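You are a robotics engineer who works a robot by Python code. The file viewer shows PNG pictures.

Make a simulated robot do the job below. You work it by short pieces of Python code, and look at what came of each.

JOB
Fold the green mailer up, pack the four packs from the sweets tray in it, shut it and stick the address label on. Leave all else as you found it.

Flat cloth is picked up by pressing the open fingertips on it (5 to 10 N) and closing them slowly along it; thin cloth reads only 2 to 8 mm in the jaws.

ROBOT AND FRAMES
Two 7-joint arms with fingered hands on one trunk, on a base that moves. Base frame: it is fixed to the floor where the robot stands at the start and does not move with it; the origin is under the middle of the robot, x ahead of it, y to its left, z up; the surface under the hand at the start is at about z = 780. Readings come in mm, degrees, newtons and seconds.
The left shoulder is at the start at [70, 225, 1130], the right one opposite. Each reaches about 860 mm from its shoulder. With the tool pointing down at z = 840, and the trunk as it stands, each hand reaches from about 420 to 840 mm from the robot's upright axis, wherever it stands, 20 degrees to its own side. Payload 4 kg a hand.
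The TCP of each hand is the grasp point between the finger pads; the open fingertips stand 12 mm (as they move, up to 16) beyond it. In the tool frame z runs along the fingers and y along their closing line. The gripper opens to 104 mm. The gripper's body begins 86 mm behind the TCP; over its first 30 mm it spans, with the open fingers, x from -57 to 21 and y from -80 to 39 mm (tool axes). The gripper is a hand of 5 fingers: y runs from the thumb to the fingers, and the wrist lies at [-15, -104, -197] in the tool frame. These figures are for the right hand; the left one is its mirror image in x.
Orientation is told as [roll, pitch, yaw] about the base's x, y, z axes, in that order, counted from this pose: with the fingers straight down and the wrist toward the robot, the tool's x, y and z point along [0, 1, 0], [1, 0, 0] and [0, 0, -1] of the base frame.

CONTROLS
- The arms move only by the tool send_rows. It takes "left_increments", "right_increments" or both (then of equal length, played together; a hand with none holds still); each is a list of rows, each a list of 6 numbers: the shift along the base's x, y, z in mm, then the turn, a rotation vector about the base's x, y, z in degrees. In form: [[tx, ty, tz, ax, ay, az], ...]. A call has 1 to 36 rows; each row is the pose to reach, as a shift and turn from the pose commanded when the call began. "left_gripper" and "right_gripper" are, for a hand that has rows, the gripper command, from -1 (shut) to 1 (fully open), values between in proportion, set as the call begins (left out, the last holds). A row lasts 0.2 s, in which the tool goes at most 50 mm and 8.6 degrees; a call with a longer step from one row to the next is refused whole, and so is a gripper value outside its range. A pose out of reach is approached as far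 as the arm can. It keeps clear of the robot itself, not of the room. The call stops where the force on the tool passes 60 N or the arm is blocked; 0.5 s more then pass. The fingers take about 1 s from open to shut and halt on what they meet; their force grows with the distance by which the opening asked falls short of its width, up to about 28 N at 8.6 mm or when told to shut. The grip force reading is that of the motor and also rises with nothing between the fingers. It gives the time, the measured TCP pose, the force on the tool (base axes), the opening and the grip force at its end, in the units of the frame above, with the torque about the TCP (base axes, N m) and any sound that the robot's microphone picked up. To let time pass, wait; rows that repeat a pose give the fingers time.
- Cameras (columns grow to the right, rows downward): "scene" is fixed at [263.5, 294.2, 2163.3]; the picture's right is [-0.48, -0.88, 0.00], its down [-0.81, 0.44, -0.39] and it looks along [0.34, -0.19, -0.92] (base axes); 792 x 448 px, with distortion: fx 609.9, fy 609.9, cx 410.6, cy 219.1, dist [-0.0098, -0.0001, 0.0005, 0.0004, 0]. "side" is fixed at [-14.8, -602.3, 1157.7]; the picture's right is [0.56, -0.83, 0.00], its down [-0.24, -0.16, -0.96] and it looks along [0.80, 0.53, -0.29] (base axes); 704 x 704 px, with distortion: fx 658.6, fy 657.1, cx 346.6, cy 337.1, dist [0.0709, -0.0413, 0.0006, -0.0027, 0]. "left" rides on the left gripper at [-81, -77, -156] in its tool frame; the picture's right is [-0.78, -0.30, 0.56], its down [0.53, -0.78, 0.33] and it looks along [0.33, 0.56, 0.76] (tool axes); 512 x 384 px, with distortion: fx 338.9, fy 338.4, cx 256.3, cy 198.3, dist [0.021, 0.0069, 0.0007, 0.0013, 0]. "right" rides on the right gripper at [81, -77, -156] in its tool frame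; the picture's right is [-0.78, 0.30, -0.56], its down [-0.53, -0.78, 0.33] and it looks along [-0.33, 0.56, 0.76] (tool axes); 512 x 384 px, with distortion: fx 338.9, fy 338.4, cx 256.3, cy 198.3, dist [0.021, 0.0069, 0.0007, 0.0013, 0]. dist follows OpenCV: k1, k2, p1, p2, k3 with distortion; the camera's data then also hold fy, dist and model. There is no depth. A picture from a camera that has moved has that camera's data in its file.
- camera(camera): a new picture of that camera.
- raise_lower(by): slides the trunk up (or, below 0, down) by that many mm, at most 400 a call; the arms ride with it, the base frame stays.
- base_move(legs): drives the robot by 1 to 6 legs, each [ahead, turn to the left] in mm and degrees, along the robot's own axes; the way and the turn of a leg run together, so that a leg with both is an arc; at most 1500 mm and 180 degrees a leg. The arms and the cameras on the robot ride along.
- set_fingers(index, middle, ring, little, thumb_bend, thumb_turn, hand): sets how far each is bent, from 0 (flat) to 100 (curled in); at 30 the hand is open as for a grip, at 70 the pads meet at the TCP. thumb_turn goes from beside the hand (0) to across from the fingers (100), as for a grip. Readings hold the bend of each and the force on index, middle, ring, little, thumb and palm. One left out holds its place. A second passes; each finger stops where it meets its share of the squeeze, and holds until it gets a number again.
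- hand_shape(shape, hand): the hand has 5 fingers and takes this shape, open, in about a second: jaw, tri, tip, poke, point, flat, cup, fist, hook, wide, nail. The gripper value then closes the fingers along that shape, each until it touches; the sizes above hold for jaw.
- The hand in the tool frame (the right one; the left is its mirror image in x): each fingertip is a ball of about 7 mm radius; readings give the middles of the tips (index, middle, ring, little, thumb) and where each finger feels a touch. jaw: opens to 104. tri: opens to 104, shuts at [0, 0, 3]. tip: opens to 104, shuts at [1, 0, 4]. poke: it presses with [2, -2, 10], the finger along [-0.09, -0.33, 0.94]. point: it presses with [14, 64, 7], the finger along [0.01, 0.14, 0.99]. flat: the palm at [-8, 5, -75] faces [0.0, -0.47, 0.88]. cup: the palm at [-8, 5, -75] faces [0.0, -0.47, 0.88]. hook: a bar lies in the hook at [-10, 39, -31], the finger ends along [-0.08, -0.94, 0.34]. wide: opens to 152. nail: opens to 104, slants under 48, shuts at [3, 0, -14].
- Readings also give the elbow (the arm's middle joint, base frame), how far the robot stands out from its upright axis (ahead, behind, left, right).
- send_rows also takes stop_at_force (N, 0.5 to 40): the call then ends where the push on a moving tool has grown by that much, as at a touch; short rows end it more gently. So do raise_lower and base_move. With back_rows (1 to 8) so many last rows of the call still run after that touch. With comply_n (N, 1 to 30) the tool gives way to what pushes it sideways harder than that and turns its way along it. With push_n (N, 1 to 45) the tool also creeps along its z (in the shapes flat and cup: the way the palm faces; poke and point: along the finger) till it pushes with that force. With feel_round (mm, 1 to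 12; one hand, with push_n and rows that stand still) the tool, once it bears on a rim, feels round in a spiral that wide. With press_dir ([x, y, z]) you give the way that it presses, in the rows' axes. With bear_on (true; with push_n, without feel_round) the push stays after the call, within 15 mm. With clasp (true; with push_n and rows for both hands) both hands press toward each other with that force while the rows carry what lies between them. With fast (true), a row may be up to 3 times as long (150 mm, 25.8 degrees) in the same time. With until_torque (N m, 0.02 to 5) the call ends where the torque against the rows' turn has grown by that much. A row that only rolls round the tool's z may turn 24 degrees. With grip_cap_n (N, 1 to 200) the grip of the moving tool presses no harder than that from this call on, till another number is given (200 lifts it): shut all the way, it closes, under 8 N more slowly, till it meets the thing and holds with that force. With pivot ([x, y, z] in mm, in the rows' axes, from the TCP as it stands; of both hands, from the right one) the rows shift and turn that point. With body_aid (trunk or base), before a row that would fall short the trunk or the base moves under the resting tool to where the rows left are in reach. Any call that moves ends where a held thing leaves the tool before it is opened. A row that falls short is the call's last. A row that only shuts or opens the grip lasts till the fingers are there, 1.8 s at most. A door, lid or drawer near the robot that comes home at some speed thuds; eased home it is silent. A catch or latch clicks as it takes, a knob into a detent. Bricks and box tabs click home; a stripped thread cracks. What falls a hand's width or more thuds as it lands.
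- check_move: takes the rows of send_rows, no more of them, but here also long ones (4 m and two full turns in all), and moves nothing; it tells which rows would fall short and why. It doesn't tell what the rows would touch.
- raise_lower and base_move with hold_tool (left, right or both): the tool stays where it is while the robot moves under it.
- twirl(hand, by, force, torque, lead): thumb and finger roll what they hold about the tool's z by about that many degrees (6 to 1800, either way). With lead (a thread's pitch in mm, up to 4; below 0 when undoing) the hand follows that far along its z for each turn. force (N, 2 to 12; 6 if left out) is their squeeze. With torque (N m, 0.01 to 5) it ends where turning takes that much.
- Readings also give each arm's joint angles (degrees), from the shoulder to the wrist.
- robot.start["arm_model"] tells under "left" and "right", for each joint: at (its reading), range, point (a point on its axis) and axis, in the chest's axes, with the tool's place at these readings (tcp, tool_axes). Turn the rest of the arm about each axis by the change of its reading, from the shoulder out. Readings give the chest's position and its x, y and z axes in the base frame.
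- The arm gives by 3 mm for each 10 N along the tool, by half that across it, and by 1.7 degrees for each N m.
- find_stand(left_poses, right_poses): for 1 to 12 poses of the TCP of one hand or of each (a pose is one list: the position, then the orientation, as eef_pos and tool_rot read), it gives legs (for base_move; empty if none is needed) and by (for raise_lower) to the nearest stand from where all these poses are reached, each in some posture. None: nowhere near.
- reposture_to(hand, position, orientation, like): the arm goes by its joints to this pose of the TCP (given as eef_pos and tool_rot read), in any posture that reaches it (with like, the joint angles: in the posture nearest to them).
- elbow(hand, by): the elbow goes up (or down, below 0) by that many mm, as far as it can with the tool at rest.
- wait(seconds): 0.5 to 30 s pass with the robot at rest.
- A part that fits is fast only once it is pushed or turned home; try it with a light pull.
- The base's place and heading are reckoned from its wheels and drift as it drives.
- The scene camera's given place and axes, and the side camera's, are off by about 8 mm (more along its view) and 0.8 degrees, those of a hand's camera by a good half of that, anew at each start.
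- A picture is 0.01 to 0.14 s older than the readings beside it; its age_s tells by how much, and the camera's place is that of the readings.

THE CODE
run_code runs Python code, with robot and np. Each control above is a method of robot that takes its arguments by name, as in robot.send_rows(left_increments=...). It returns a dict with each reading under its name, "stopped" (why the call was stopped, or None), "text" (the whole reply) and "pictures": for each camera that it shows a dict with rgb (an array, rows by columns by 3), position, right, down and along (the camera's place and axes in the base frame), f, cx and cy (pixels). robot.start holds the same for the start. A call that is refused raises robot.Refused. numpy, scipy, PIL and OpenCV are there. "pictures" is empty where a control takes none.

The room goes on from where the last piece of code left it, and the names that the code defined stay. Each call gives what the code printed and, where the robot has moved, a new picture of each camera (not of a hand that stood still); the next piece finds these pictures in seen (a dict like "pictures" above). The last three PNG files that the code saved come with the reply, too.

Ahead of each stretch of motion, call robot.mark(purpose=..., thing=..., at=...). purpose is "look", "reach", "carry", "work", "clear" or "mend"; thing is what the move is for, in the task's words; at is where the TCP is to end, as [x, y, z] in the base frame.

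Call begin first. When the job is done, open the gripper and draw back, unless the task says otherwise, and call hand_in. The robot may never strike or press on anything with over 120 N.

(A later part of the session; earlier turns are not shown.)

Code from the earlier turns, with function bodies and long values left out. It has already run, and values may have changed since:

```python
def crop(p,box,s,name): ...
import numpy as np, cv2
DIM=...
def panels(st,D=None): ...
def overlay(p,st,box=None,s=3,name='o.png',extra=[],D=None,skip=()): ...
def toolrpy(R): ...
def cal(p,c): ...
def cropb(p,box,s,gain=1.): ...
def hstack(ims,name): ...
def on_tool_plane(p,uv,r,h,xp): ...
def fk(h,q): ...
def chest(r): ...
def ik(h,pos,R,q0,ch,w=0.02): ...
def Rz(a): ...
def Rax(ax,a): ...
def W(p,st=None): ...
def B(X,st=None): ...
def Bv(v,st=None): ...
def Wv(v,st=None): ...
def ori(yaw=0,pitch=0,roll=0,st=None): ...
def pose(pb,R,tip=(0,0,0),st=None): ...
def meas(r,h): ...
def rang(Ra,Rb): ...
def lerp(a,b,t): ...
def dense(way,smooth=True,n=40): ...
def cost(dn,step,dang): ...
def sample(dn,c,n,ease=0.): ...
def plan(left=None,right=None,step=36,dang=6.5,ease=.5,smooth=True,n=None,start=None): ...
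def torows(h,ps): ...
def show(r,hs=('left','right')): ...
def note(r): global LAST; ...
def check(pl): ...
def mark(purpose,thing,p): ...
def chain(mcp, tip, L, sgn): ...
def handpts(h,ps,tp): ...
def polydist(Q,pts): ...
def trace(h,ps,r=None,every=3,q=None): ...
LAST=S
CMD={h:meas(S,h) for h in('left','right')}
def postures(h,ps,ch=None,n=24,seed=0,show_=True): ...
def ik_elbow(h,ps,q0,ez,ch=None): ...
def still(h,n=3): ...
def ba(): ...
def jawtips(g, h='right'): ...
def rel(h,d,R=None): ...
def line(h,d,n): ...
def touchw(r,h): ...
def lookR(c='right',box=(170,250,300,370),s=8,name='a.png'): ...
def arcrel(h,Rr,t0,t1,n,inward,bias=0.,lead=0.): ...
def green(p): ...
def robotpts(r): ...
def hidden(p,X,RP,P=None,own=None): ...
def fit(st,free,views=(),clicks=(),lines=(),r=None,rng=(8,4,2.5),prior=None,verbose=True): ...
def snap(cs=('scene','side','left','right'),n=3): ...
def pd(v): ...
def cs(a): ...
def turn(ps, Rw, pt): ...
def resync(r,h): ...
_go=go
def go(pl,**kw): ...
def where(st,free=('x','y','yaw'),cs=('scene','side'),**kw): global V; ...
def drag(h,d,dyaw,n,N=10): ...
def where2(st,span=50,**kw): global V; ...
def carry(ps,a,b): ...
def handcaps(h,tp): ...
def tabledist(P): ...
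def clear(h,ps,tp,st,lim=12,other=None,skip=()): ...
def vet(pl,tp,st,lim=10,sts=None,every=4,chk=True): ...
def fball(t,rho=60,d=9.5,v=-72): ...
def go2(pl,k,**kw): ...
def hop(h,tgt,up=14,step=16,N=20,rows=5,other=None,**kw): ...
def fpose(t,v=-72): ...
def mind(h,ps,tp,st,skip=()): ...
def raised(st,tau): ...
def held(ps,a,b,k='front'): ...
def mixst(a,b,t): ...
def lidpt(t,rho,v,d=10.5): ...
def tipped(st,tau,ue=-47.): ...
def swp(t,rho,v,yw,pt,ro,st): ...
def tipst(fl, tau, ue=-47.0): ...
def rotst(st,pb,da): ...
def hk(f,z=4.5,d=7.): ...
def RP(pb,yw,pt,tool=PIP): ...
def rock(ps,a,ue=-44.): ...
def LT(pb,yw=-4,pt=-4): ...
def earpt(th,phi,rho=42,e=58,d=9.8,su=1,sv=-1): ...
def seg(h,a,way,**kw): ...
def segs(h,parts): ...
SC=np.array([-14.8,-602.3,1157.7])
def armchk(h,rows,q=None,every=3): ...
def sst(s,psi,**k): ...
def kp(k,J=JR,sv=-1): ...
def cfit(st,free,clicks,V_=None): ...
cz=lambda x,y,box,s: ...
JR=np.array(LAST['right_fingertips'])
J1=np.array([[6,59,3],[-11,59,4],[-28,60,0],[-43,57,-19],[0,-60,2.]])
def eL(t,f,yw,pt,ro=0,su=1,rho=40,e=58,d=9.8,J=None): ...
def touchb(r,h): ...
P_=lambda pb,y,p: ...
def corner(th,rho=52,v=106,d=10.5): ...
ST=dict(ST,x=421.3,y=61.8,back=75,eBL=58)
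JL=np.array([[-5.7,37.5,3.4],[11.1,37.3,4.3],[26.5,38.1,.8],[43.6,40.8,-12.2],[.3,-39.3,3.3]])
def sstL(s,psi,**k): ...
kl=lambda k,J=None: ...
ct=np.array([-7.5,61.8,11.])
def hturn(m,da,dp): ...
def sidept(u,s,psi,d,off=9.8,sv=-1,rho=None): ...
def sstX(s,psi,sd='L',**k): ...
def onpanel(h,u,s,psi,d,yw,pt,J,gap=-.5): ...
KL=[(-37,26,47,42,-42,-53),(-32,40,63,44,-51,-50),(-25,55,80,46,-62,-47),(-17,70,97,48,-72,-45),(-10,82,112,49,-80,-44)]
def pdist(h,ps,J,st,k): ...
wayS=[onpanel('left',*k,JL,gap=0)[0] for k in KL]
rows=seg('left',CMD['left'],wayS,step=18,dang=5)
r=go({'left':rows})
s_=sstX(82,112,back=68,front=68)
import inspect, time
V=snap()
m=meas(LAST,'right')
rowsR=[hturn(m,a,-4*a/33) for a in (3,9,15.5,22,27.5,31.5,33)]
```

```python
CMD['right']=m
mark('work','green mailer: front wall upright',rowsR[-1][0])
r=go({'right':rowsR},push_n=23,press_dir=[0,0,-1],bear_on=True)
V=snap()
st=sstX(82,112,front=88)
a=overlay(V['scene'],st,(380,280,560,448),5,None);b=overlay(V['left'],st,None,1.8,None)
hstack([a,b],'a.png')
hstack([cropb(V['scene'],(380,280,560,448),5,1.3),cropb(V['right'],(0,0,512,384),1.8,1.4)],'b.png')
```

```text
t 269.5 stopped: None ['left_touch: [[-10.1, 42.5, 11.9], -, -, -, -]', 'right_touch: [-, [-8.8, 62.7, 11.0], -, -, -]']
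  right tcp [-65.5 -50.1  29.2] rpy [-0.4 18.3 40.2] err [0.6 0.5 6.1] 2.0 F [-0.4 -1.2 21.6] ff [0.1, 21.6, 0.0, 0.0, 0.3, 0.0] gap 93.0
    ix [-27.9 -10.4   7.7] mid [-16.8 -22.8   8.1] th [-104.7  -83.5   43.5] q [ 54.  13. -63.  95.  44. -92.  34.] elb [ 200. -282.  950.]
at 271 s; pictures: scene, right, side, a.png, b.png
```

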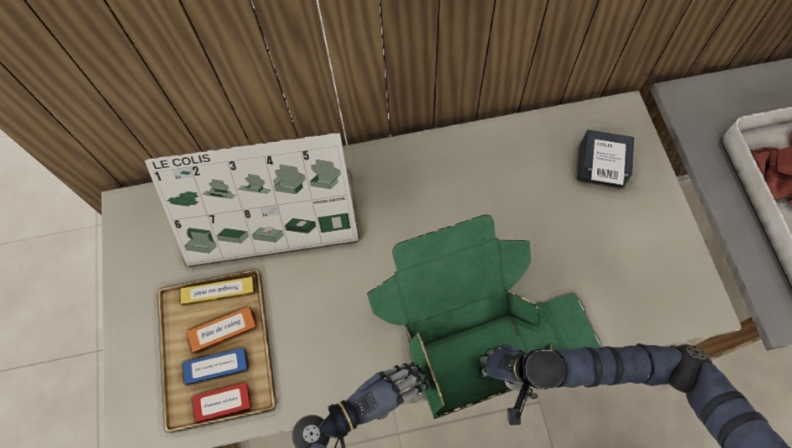

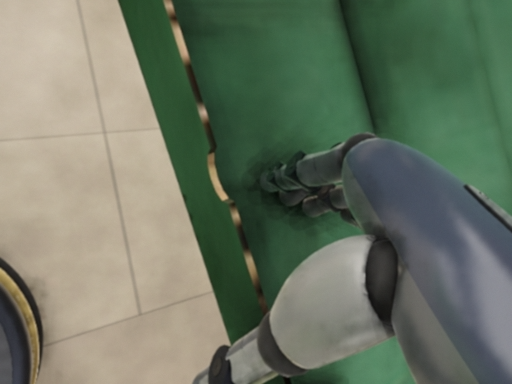

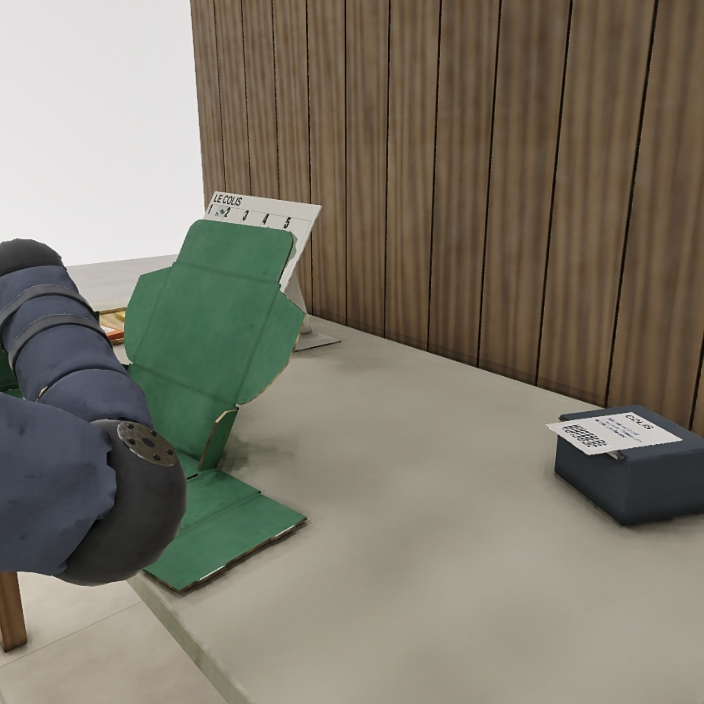

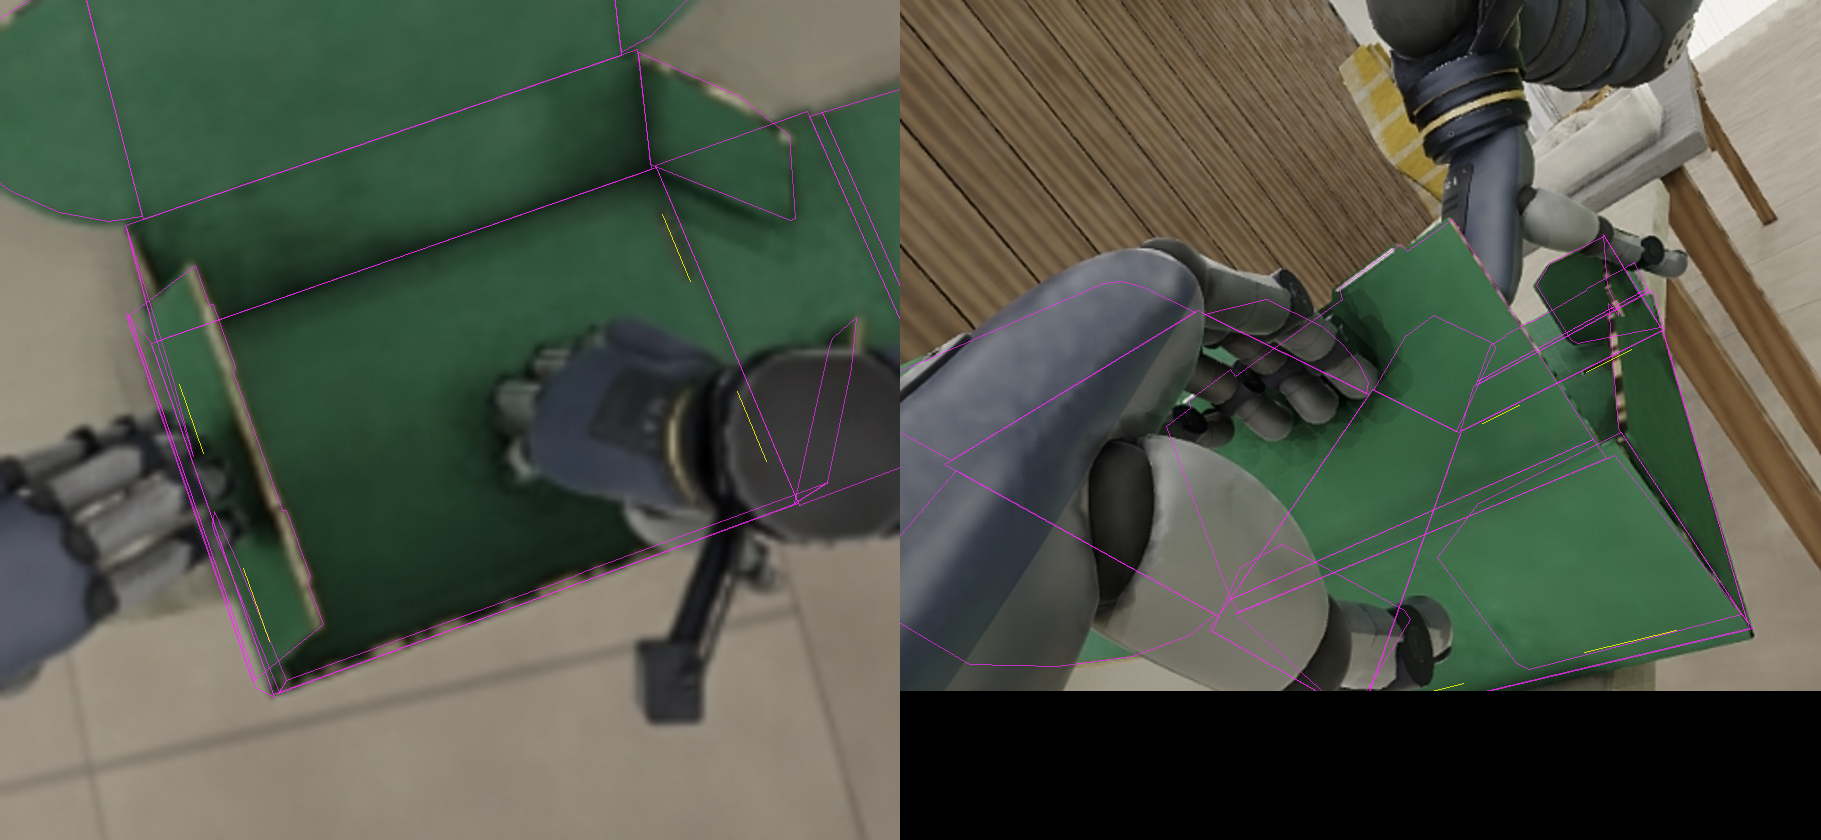

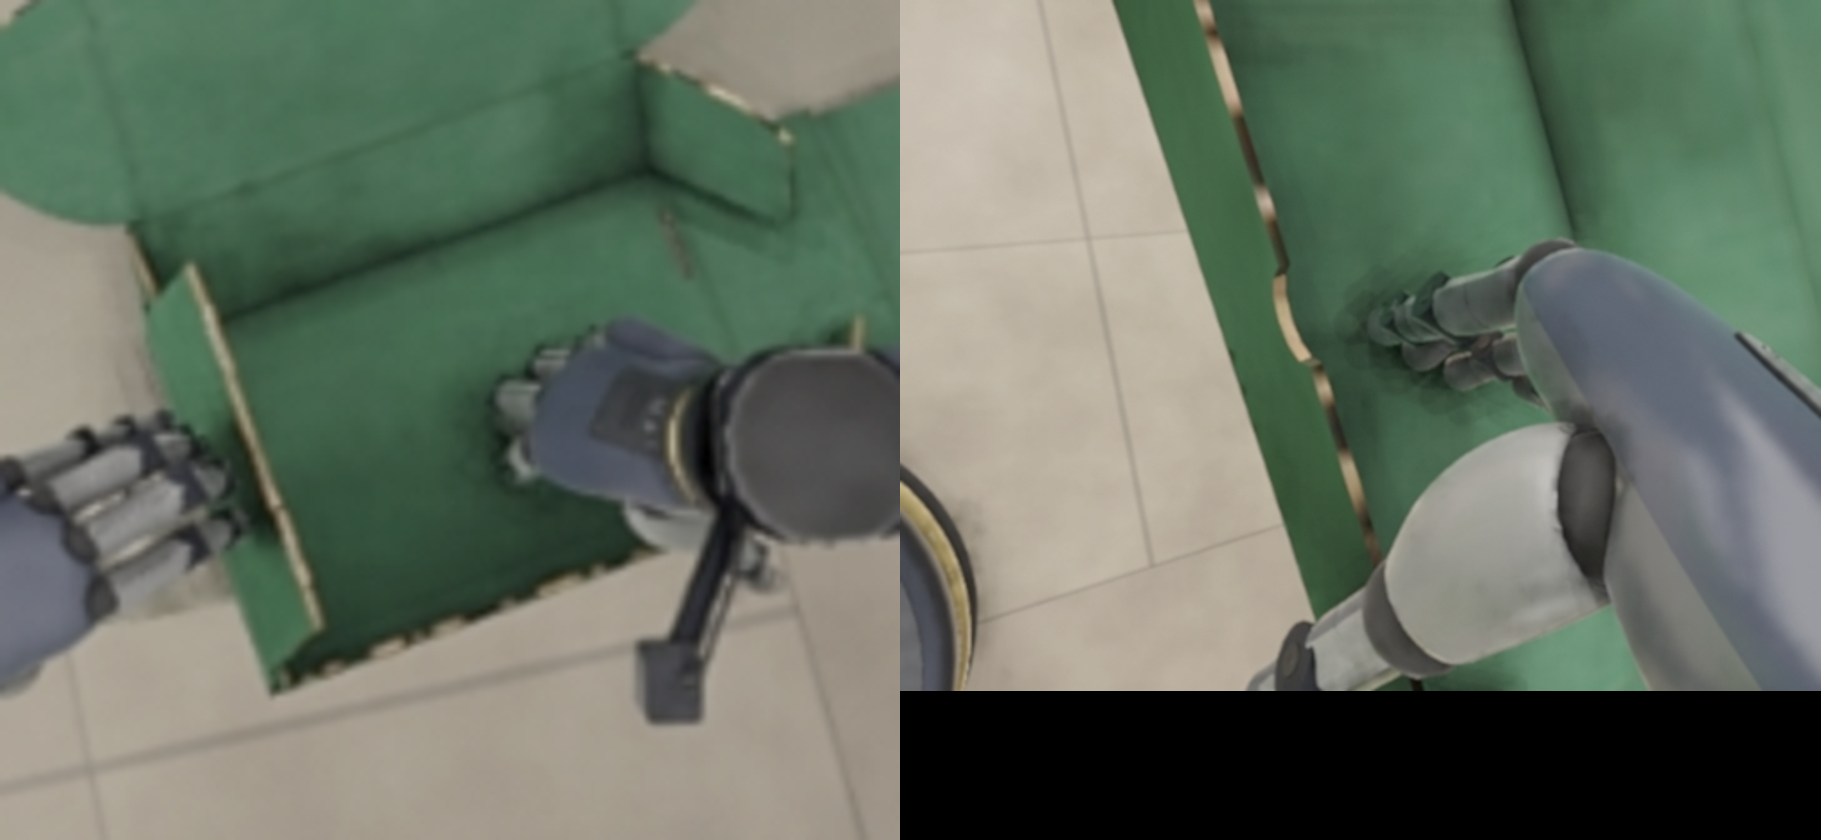

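```python
ST['front']=87
way=[onpanel('left',u,s,psi,d,yw,pt,JL)[0] for (u,s,psi,d,yw,pt) in ((-3,88,128,50,-85,-43),(2,90,145,49,-89,-40),(4,90,163,48,-90,-35))]
pl=plan(left=way,step=9,dang=2.5)
print(len(pl['left']))
print(armchk('left',torows(pl['left'],'left') if False else pl['left']))
mark('work','green mailer: left inner wall over the ears',way[-1][0])
r=go(pl,stop_at_force=9)
show(r,('right',))
V=snap()
st=sstX(90,163,front=87)
a=overlay(V['scene'],st,(380,280,560,448),5,None);b=overlay(V['left'],st,None,1.8,None)
hstack([a,b],'a.png')
hstack([cropb(V['scene'],(380,280,560,448),5,1.3),cropb(V['side'],(0,250,300,530),3,1.4)],'b.png')
```

```text
8
l 0 [ 42.  37. -26.  63. 125. -89. -84.] e 0.0 0.0 elb [122. 420. 946.] cam 1052 lim 26
l 3 [ 47.  33. -29.  57. 122. -93. -86.] e 0.0 0.0 elb [148. 398. 954.] cam 1034 lim 22
l 6 [ 51.  31. -33.  54. 118. -94. -87.] e 0.0 0.0 elb [164. 385. 963.] cam 1022 lim 21
l 7 [ 51.  31. -34.  55. 117. -94. -87.] e 0.0 0.0 elb [165. 384. 964.] cam 1021 lim 21
[ 51.07  30.52 -34.    54.82 116.76 -93.87 -86.91]
t 273.5 stopped: None ['left_touch: [-, [8.3, 36.7, 11.7], -, -, -]', 'right_touch: [-, [-8.1, 61.7, 11.8], -, -, [-1.9, -41.4, -34.1]]']
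  left tcp [ -7.1 112.   87.1] rpy [  0.8 -35.6 -90.5] err [-0.   1.1  0.3] 0.9 F [-2.3  3.9  4.7] ff [0.0, 6.1, 0.1, 0.0, 0.1, 0.0] gap 62.7
    ix [-12.7  77.8 106.7] mid [  3.6  78.7 106.2] th [ -6.9 142.   61. ] q [ 51.  30. -33.  54. 116. -95. -88.] elb [165. 380. 961.]
t 273.5 stopped: None ['left_touch: [-, [8.3, 36.7, 11.7], -, -, -]', 'right_touch: [-, [-8.1, 61.7, 11.8], -, -, [-1.9, -41.4, -34.1]]']
  right tcp [-65.8 -50.4  29.2] rpy [-1.  18.2 40.2] err [0.3 0.1 6.1] 2.3 F [ 0.4 -3.2 23.2] ff [0.1, 22.3, 0.0, 0.1, 0.8, 0.0] gap 103.7
    ix [-28.2 -10.8   7.8] mid [-16.1 -22.8   6.5] th [-109.   -88.    45.7] q [ 54.  13. -63.  95.  44. -92.  34.] elb [ 200. -282.  950.]
at 273 s; pictures: scene, left, side, a.png, b.png
```

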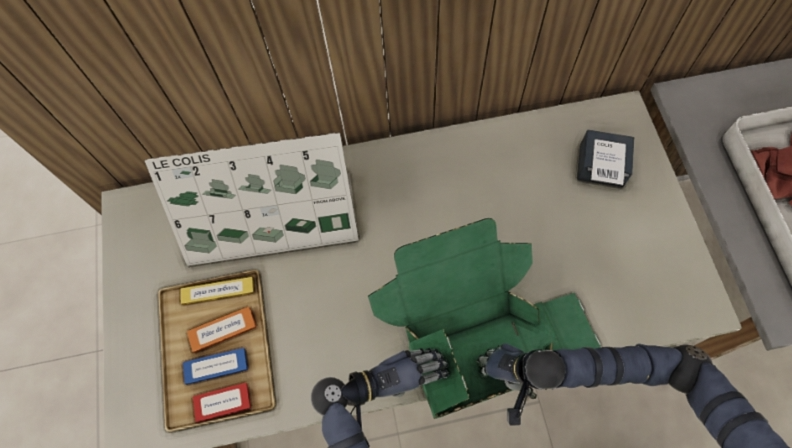

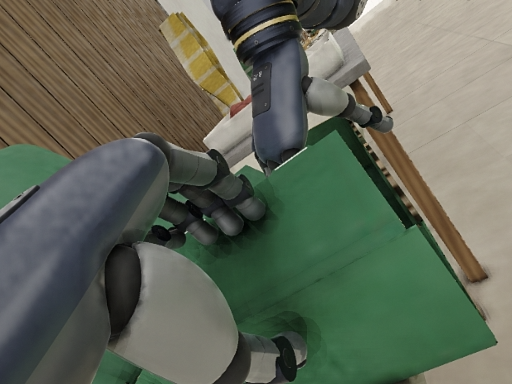

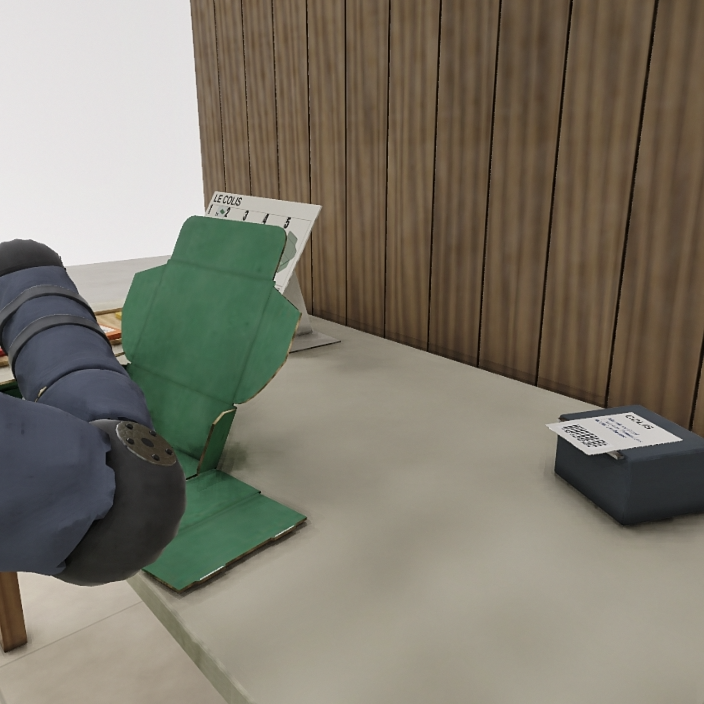

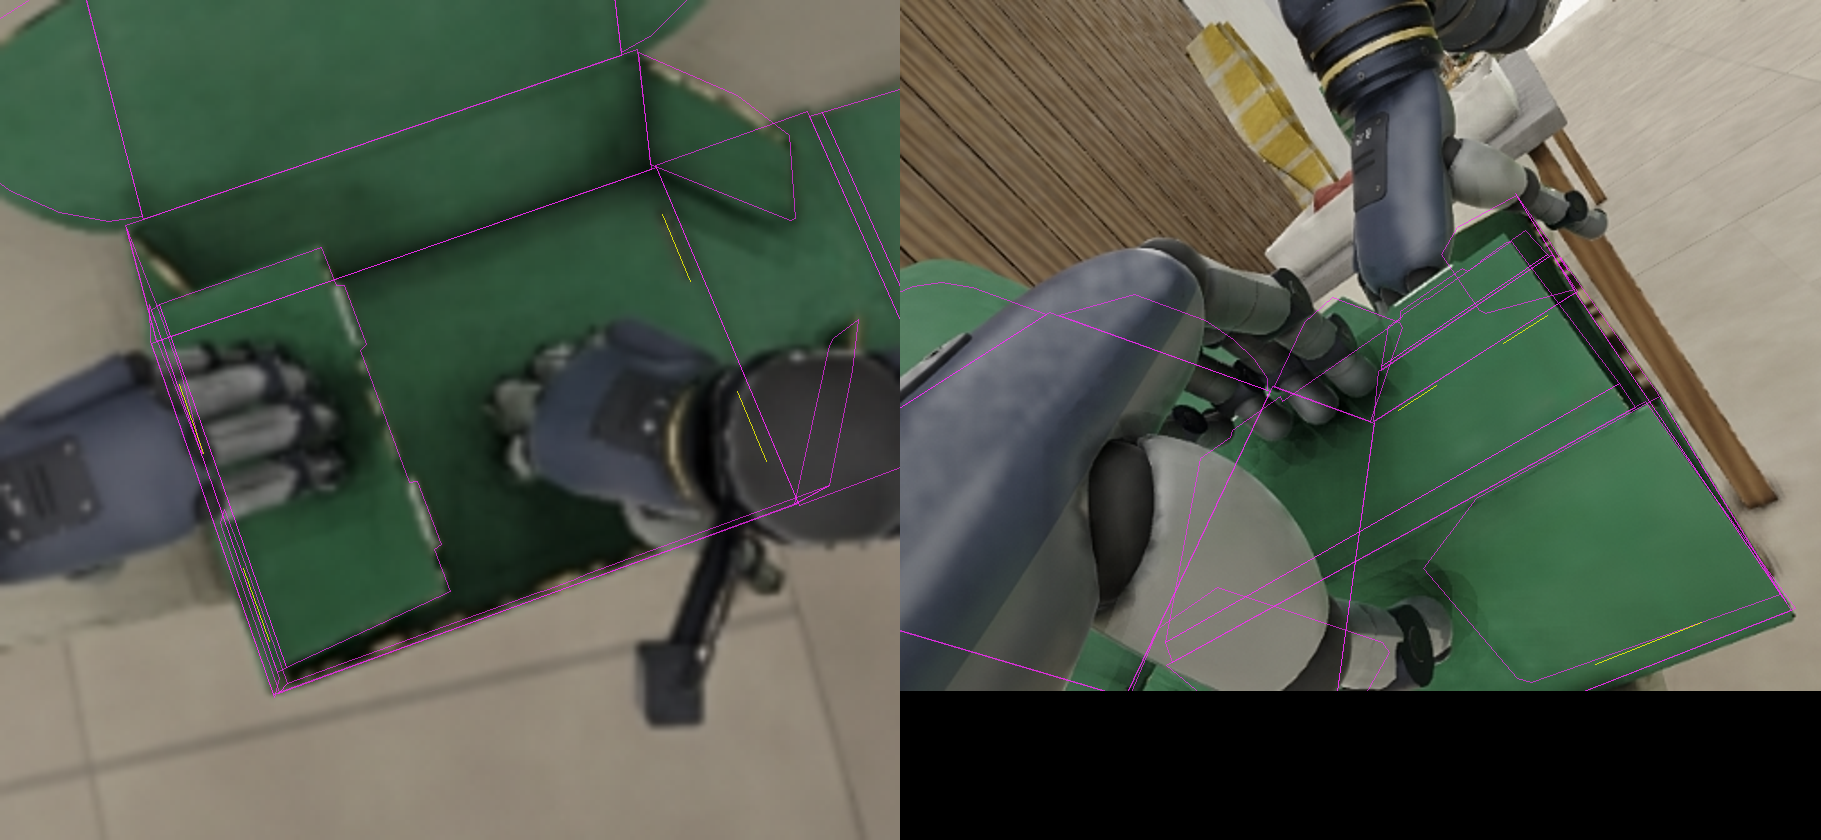

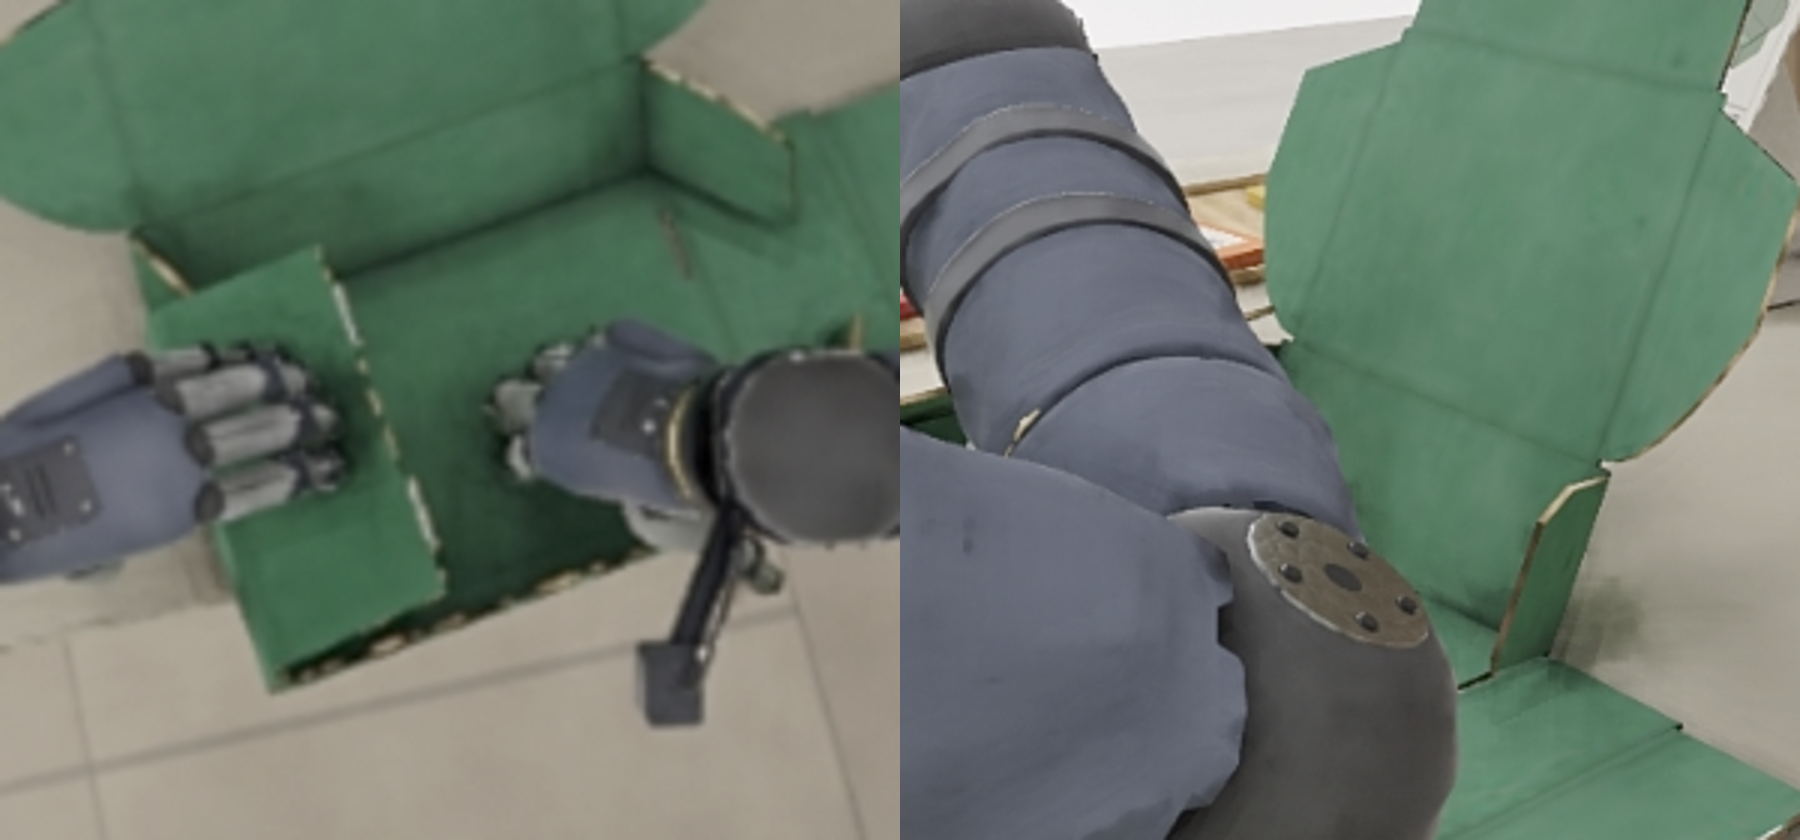

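```python
st=sstX(91,163,front=87,back=62,eBL=110)
o=where(st,('x','y','yaw','back','lid'),('scene','side'))
print(o)
V=snap(n=5)
ims=[]
for e in (105,115):
    s2=dict(o if isinstance(o,dict) else o[0]);s2['eBL']=e
    ims.append(overlay(V['scene'],s2,(395,310,455,370),14,None))
hstack(ims,'a.png')
hstack([cropb(V['scene'],(395,310,455,370),14,1.3),cropb(V['left'],(0,130,300,384),3,1.3)],'b.png')
```

```text
fit n 236 med 0.84 {'x': (420.7, 0.3), 'y': (62.3, 0.2), 'yaw': (-8.6, 0.1), 'back': (64.9, 0.5), 'lid': (-3.6, 0.7)}
{'x': 420.7402025705272, 'y': 62.329699609182434, 'z': 783.0, 'yaw': -8.599447096649728, 'front': 87, 'back': 64.85497469726612, 'eBR': 55, 'eFR': 54, 'sR': 2, 'eBL': 110, 'eFL': 90, 'sL': 91, 'tL': 36.0, 'iL': 36.0, 'lid': -3.618656579036127}
at 273 s; pictures: a.png, b.png
```

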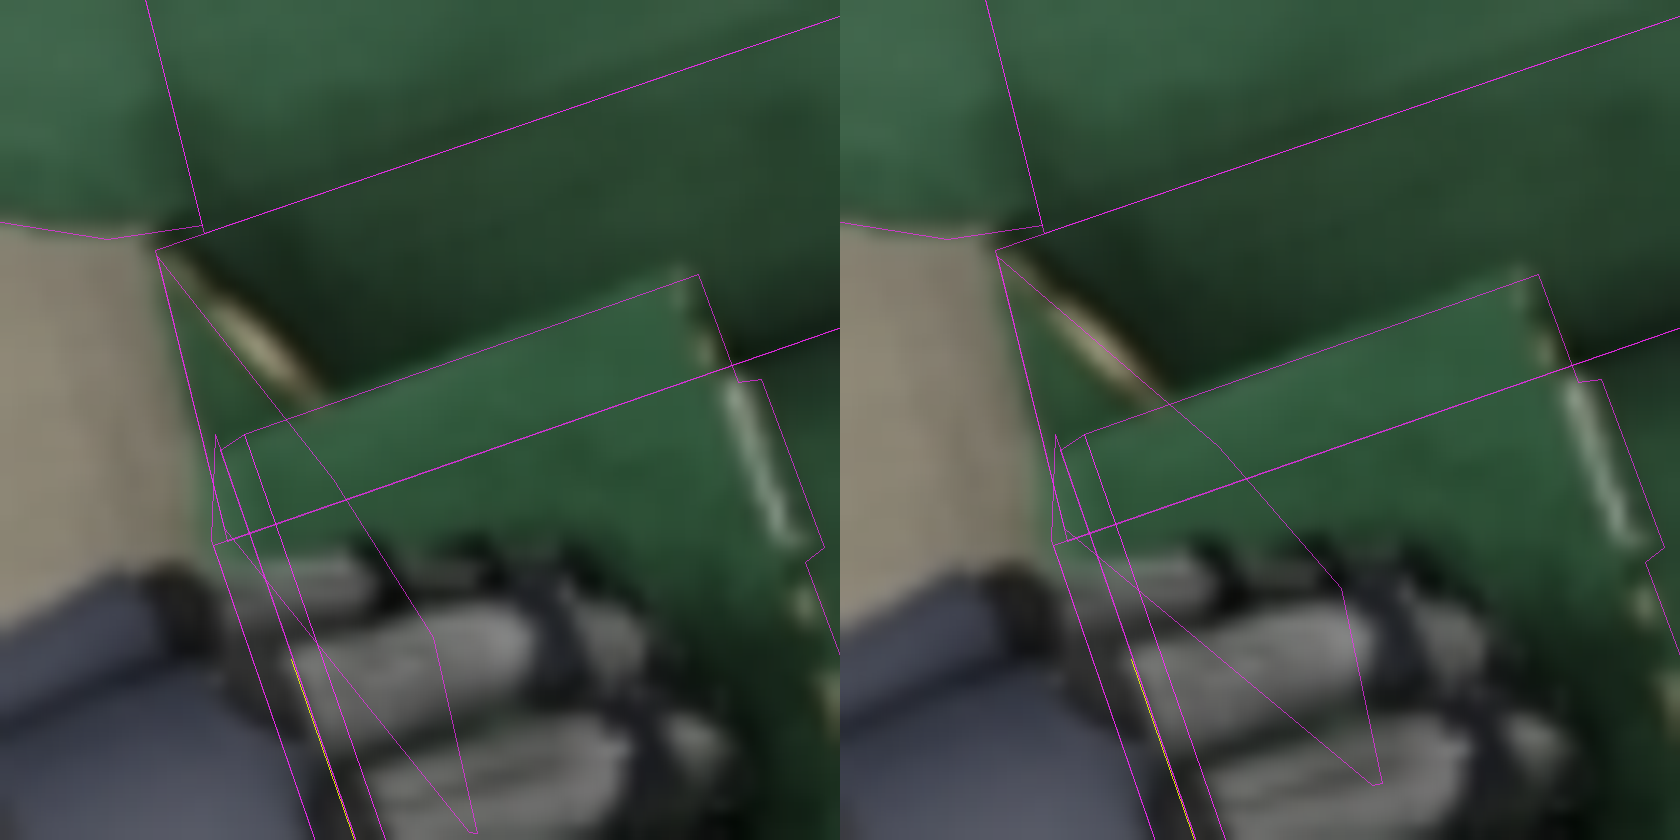

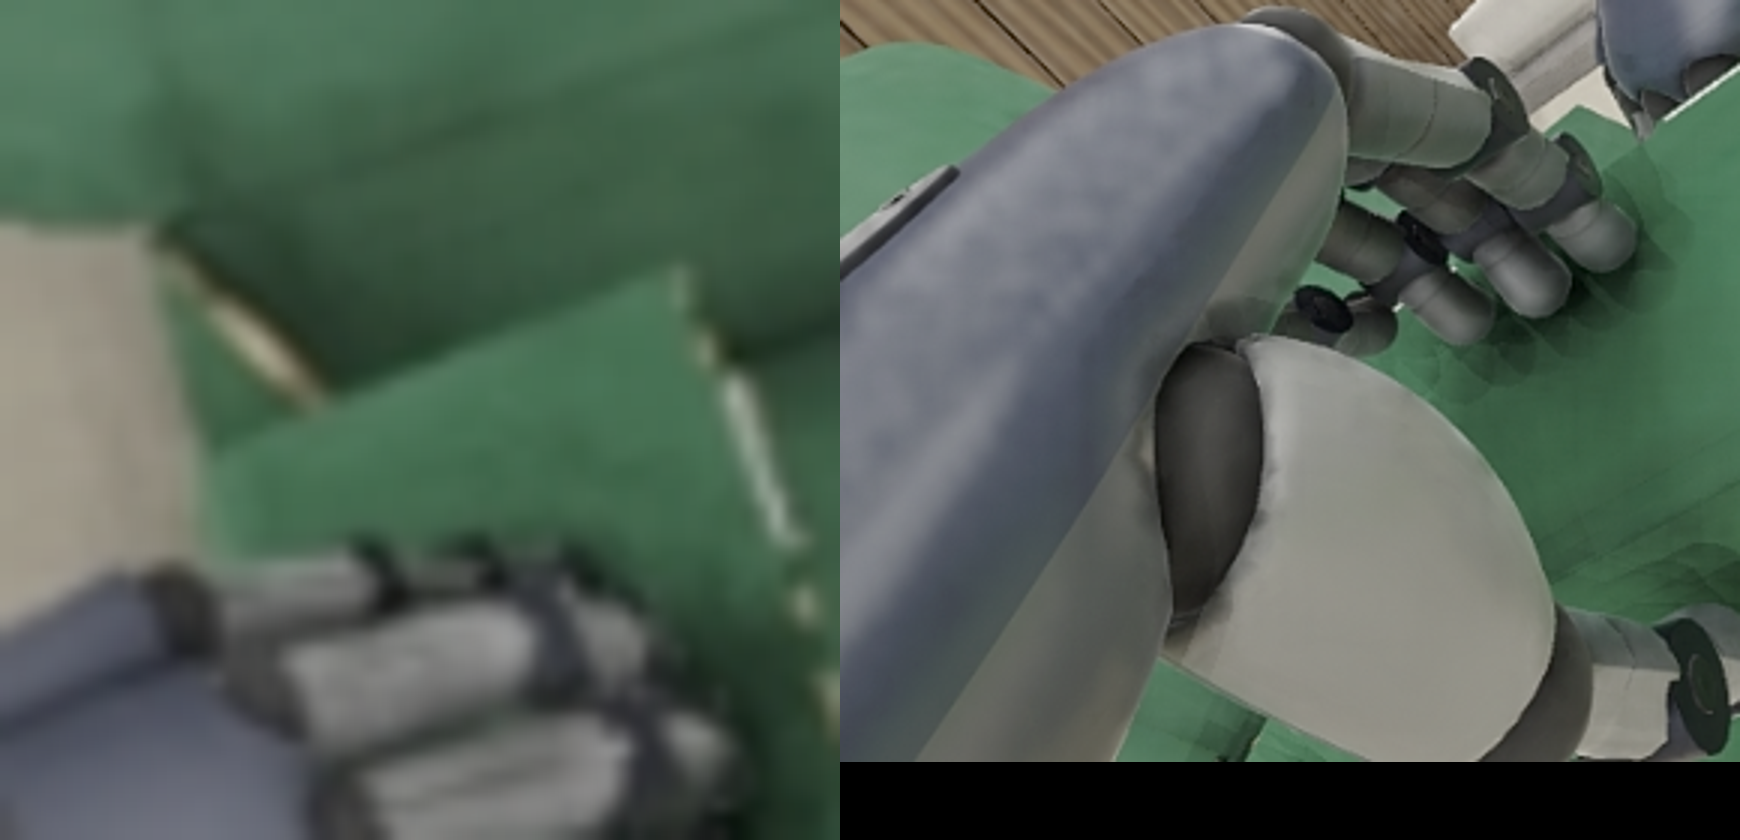

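```python
ST.update(x=420.8,y=62.2,yaw=-8.6,back=65,lid=-3.6)
print(list(panels(ST).keys()))
def edgept(th,ld,tk=0,v=0):
    c,s=cs(th);c2,s2=cs(th+ld);c3,s3=cs(th+ld+tk)
    return np.array([81.4+77.6*c+158.6*c2+71.9*c3,v,77.6*s+158.6*s2+71.9*s3])
def hookpose(th,ld,tk,yw,pt,v=0,ov=22,gap=0,h='right',J=None):
    J=J1 if J is None else J
    st=sstX(91,163,back=th,lid=ld,tuck=tk);E=edgept(th,ld,tk,v)
    for du in np.arange(60,-10,-.5):
        ps=pose(E+[du,0,-ov],ori(yw,pt),J[1]);x,n=pdist(h,ps,J,st,'tuck')
        if x<gap: return ps,du,n
for a in ((65,-3.6,0,12,-32),(72,3,0,12,-32),(80,8,1,12,-32),(88,12,2,12,-32)):
    ps,du,n=hookpose(*a);print(a,edgept(*a[:3]).round(0),du,n,B(ps[0]).round(0))
ps0=hookpose(65,-3.6,0,12,-32,gap=12)[0];print(B(ps0[0]+ps0[1]@J1[1]))
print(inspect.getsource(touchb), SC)
```

```text
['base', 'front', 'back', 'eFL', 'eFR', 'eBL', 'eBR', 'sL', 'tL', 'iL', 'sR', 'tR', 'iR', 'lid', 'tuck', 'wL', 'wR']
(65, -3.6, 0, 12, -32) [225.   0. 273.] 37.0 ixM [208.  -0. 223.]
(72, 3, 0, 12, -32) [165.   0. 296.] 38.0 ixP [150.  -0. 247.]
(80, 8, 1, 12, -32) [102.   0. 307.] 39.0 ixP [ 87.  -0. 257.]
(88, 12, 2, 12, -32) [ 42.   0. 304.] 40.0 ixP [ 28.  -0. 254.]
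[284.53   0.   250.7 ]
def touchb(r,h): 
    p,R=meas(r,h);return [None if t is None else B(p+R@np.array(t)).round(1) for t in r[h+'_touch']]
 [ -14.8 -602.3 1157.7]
at 273 s; pictures: none, as the robot has not moved
```

```python
JH=jawtips(0.0,'right');print(JH.round(1))
for pt in (-15,-25):
  for a in ((65,-3.6,0,12,pt),(88,12,2,12,pt)):
    ps,du,n=hookpose(*a,ov=14,J=JH);print(a,edgept(*a[:3]).round(0),du,n,B(ps[0]).round(0),clear('right',ps,JH,sstX(91,163,back=a[0],lid=a[1],tuck=a[2]),lim=20))
def rp(p,yw,pt,J=JH): return pose(np.array(p,float),ori(yw,pt),J[1])
m=CMD['right']
way=[pose(np.array([-17,-25,60.]),ori(38,15),J1[1]),pose(np.array([-10,-30,150.]),ori(33,5),J1[1]),pose(np.array([95,-22,270.]),ori(24,-12),J1[1]),rp((200,-8,312),17,-22),rp((246,0,292),14,-24),rp((250,0,259),13,-24)]
pl=plan(right=way,step=36,dang=6.5)
print(len(pl['right']))
q=armchk('right',pl['right'],None,2)
```

```text
Traceback (most recent call last):
  File "code146", line 1, in <module>
    JH=jawtips(0.0,'right');print(JH.round(1))
  File "code15", line 4, in jawtips
    t=(1-g)/1.8;o=np.array(S['right_fingertips']);c=np.array(r1['left_fingertips'])*mir
                                                             ~~^^^^^^^^^^^^^^^^^^^
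TypeError: list indices must be integers or slices, not str
at 273 s; pictures: none, as the robot has not moved
```

```python
_JO=np.array(J1,float);_JM=np.array(JR,float);_JC=np.array([[6,7,4],[-11,7,4],[-27,8,0],[-42,10,-12],[0,-8,3]],float)
def jawtips(g,h='right'):
    gs=[-1,.2,1];Ts=[_JC,_JM,_JO]
    T=sum(Ts[i]*np.prod([(g-gs[j])/(gs[i]-gs[j]) for j in range(3) if j!=i]) for i in range(3))
    return T if h=='right' else T*np.array([-1,1,1])
print(_JO,_JM)
JH=jawtips(0.0,'right');print(JH.round(1))
for pt in (-15,-25):
  for a in ((65,-3.6,0,12,pt),(88,12,2,12,pt)):
    ps,du,n=hookpose(*a,ov=14,J=JH);print(a,edgept(*a[:3]).round(0),du,n,B(ps[0]).round(0),clear('right',ps,JH,sstX(91,163,back=a[0],lid=a[1],tuck=a[2]),lim=20))
def rp(p,yw,pt,J=JH): return pose(np.array(p,float),ori(yw,pt),J[1])
m=CMD['right']
way=[pose(np.array([-17,-25,60.]),ori(38,15),J1[1]),pose(np.array([-10,-30,150.]),ori(33,5),J1[1]),pose(np.array([95,-22,270.]),ori(24,-12),J1[1]),rp((200,-8,312),17,-22),rp((246,0,292),14,-24),rp((250,0,259),13,-24)]
pl=plan(right=way,step=36,dang=6.5)
print(len(pl['right']))
q=armchk('right',pl['right'],None,2)
```

```text
[[  6.  59.   3.]
 [-11.  59.   4.]
 [-28.  60.   0.]
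 [-43.  57. -19.]
 [  0. -60.   2.]] [[  5.7  37.5   3.4]
 [-11.1  37.3   4.3]
 [-26.5  38.1   0.8]
 [-43.6  40.8 -12.2]
 [ -0.3 -39.3   3.3]]
[[  5.7  32.3   3.5]
 [-11.1  32.1   4.3]
 [-26.4  32.9   0.8]
 [-43.5  36.2 -11.3]
 [ -0.3 -34.1   3.4]]
(65, -3.6, 0, 12, -15) [225.   0. 273.] 60.0 th [251.   4. 255.] ['th-tuck:-7']
(88, 12, 2, 12, -15) [ 42.   0. 304.] 16.0 ix [ 24.   4. 286.] ['ix-tuck:-0']
(65, -3.6, 0, 12, -25) [225.   0. 273.] 60.0 thM [252.   4. 249.] ['thM-tuck:-7']
(88, 12, 2, 12, -25) [ 42.   0. 304.] 16.5 ixM [ 26.   4. 280.] ['ixM-tuck:-0']
17
r 0 [ 55.  13. -62.  95.  45. -94.  35.] e 0.0 0.0 elb [ 200. -280.  955.] cam 437 lim 21
r 2 [ 57.  14. -60. 102.  44. -98.  40.] e 0.0 0.0 elb [ 206. -286.  967.] cam 430 lim 17
r 4 [  61.   14.  -56.  109.   43. -102.   46.] e 0.0 0.0 elb [ 216. -290.  986.] cam 424 lim 13
r 6 [  66.   13.  -53.  109.   39. -102.   48.] e 0.0 0.0 elb [ 229. -285. 1015.] cam 425 lim 13
r 8 [ 71.  12. -52. 101.  34. -96.  46.] e 0.0 0.0 elb [ 240. -278. 1040.] cam 428 lim 19
r 10 [ 76.   9. -53.  88.  30. -88.  44.] e 0.0 0.0 elb [ 248. -261. 1065.] cam 441 lim 27
r 12 [ 79.   4. -53.  73.  25. -78.  43.] e 0.0 0.0 elb [ 254. -235. 1086.] cam 461 lim 27
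r 14 [ 81.  -0. -55.  58.  21. -67.  43.] e 0.0 0.0 elb [ 255. -206. 1095.] cam 483 lim 23
r 16 [ 78.  -1. -57.  56.  18. -64.  46.] e 0.0 0.0 elb [ 252. -203. 1076.] cam 487 lim 22
at 273 s; pictures: none, as the robot has not moved
```

```python
def hookpose(th,ld,tk,yw,pt,v=0,ov=14,gap=0,h='right',J=None,d0=34):
    J=JH if J is None else J
    st=sstX(91,163,back=th,lid=ld,tuck=tk);E=edgept(th,ld,tk,v)
    for du in np.arange(d0,-10,-.5):
        ps=pose(E+[du,0,-ov],ori(yw,pt),J[1]);x,n=pdist(h,ps,J,st,'tuck')
        if x<gap: return ps,du,n
way=[pose(np.array([-17,-24,22.]),ori(40,18),J1[1]),pose(np.array([-17,-25,70.]),ori(38,14),J1[1]),pose(np.array([-8,-30,150.]),ori(33,5),J1[1])]
pl=plan(right=way,step=28,dang=5)
stN=sstX(91,163,front=80)
print(len(pl['right']),[clear('right',p,J1,stN,lim=6) for p in pl['right']])
hp=hookpose(65,-3.6,0,13,-20,gap=8);print(hp[1:],clear('right',hp[0],JH,stN,lim=25))
mark('reach','green mailer: top edge of the lid',hp[0][0])
r=go(pl)
show(r,('left',))
V=snap()
hstack([cropb(V['scene'],(360,200,600,448),4,1.3),cropb(V['left'],(0,0,512,384),1.8,1.3)],'b.png')
```

```text
6 [['thM-front:-3'], [], [], [], [], []]
(np.float64(34.0), 'th') ['th-lid:20', 'th-tuck:1']
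t 275.8 stopped: None ['left_touch: [-, [8.6, 37.5, 11.3], -, -, -]']
  right tcp [-64.4 -55.5 152.4] rpy [-0.3  5.8 33. ] err [-1.4 -2.9 -6.7] 0.9 F [-0.8 -0.4 -0.3] ff [0.0, 0.0, 0.1, 0.1, 0.1, 0.1] gap 103.6
    ix [-19.3 -19.  143.2] mid [ -8.7 -32.3 142.1] th [-113.5  -87.1  156.6] q [  61.   14.  -56.  110.   42. -103.   46.] elb [ 219. -288.  983.]
  resynced right
t 275.8 stopped: None ['left_touch: [-, [8.6, 37.5, 11.3], -, -, -]']
  left tcp [ -4.1 111.3  84.3] rpy [  0.4 -35.4 -90.3] err [ 2.5  0.8 -2.5] 0.5 F [ 0.6 -0.4  4.7] ff [0.0, 3.8, 0.1, 0.1, 0.0, 0.0] gap 62.8
    ix [ -9.6  77.1 103.8] mid [  6.7  78.  103.2] th [ -4.  141.5  58.3] q [ 51.  30. -33.  54. 116. -94. -88.] elb [165. 380. 961.]
at 276 s; pictures: scene, right, side, b.png
```

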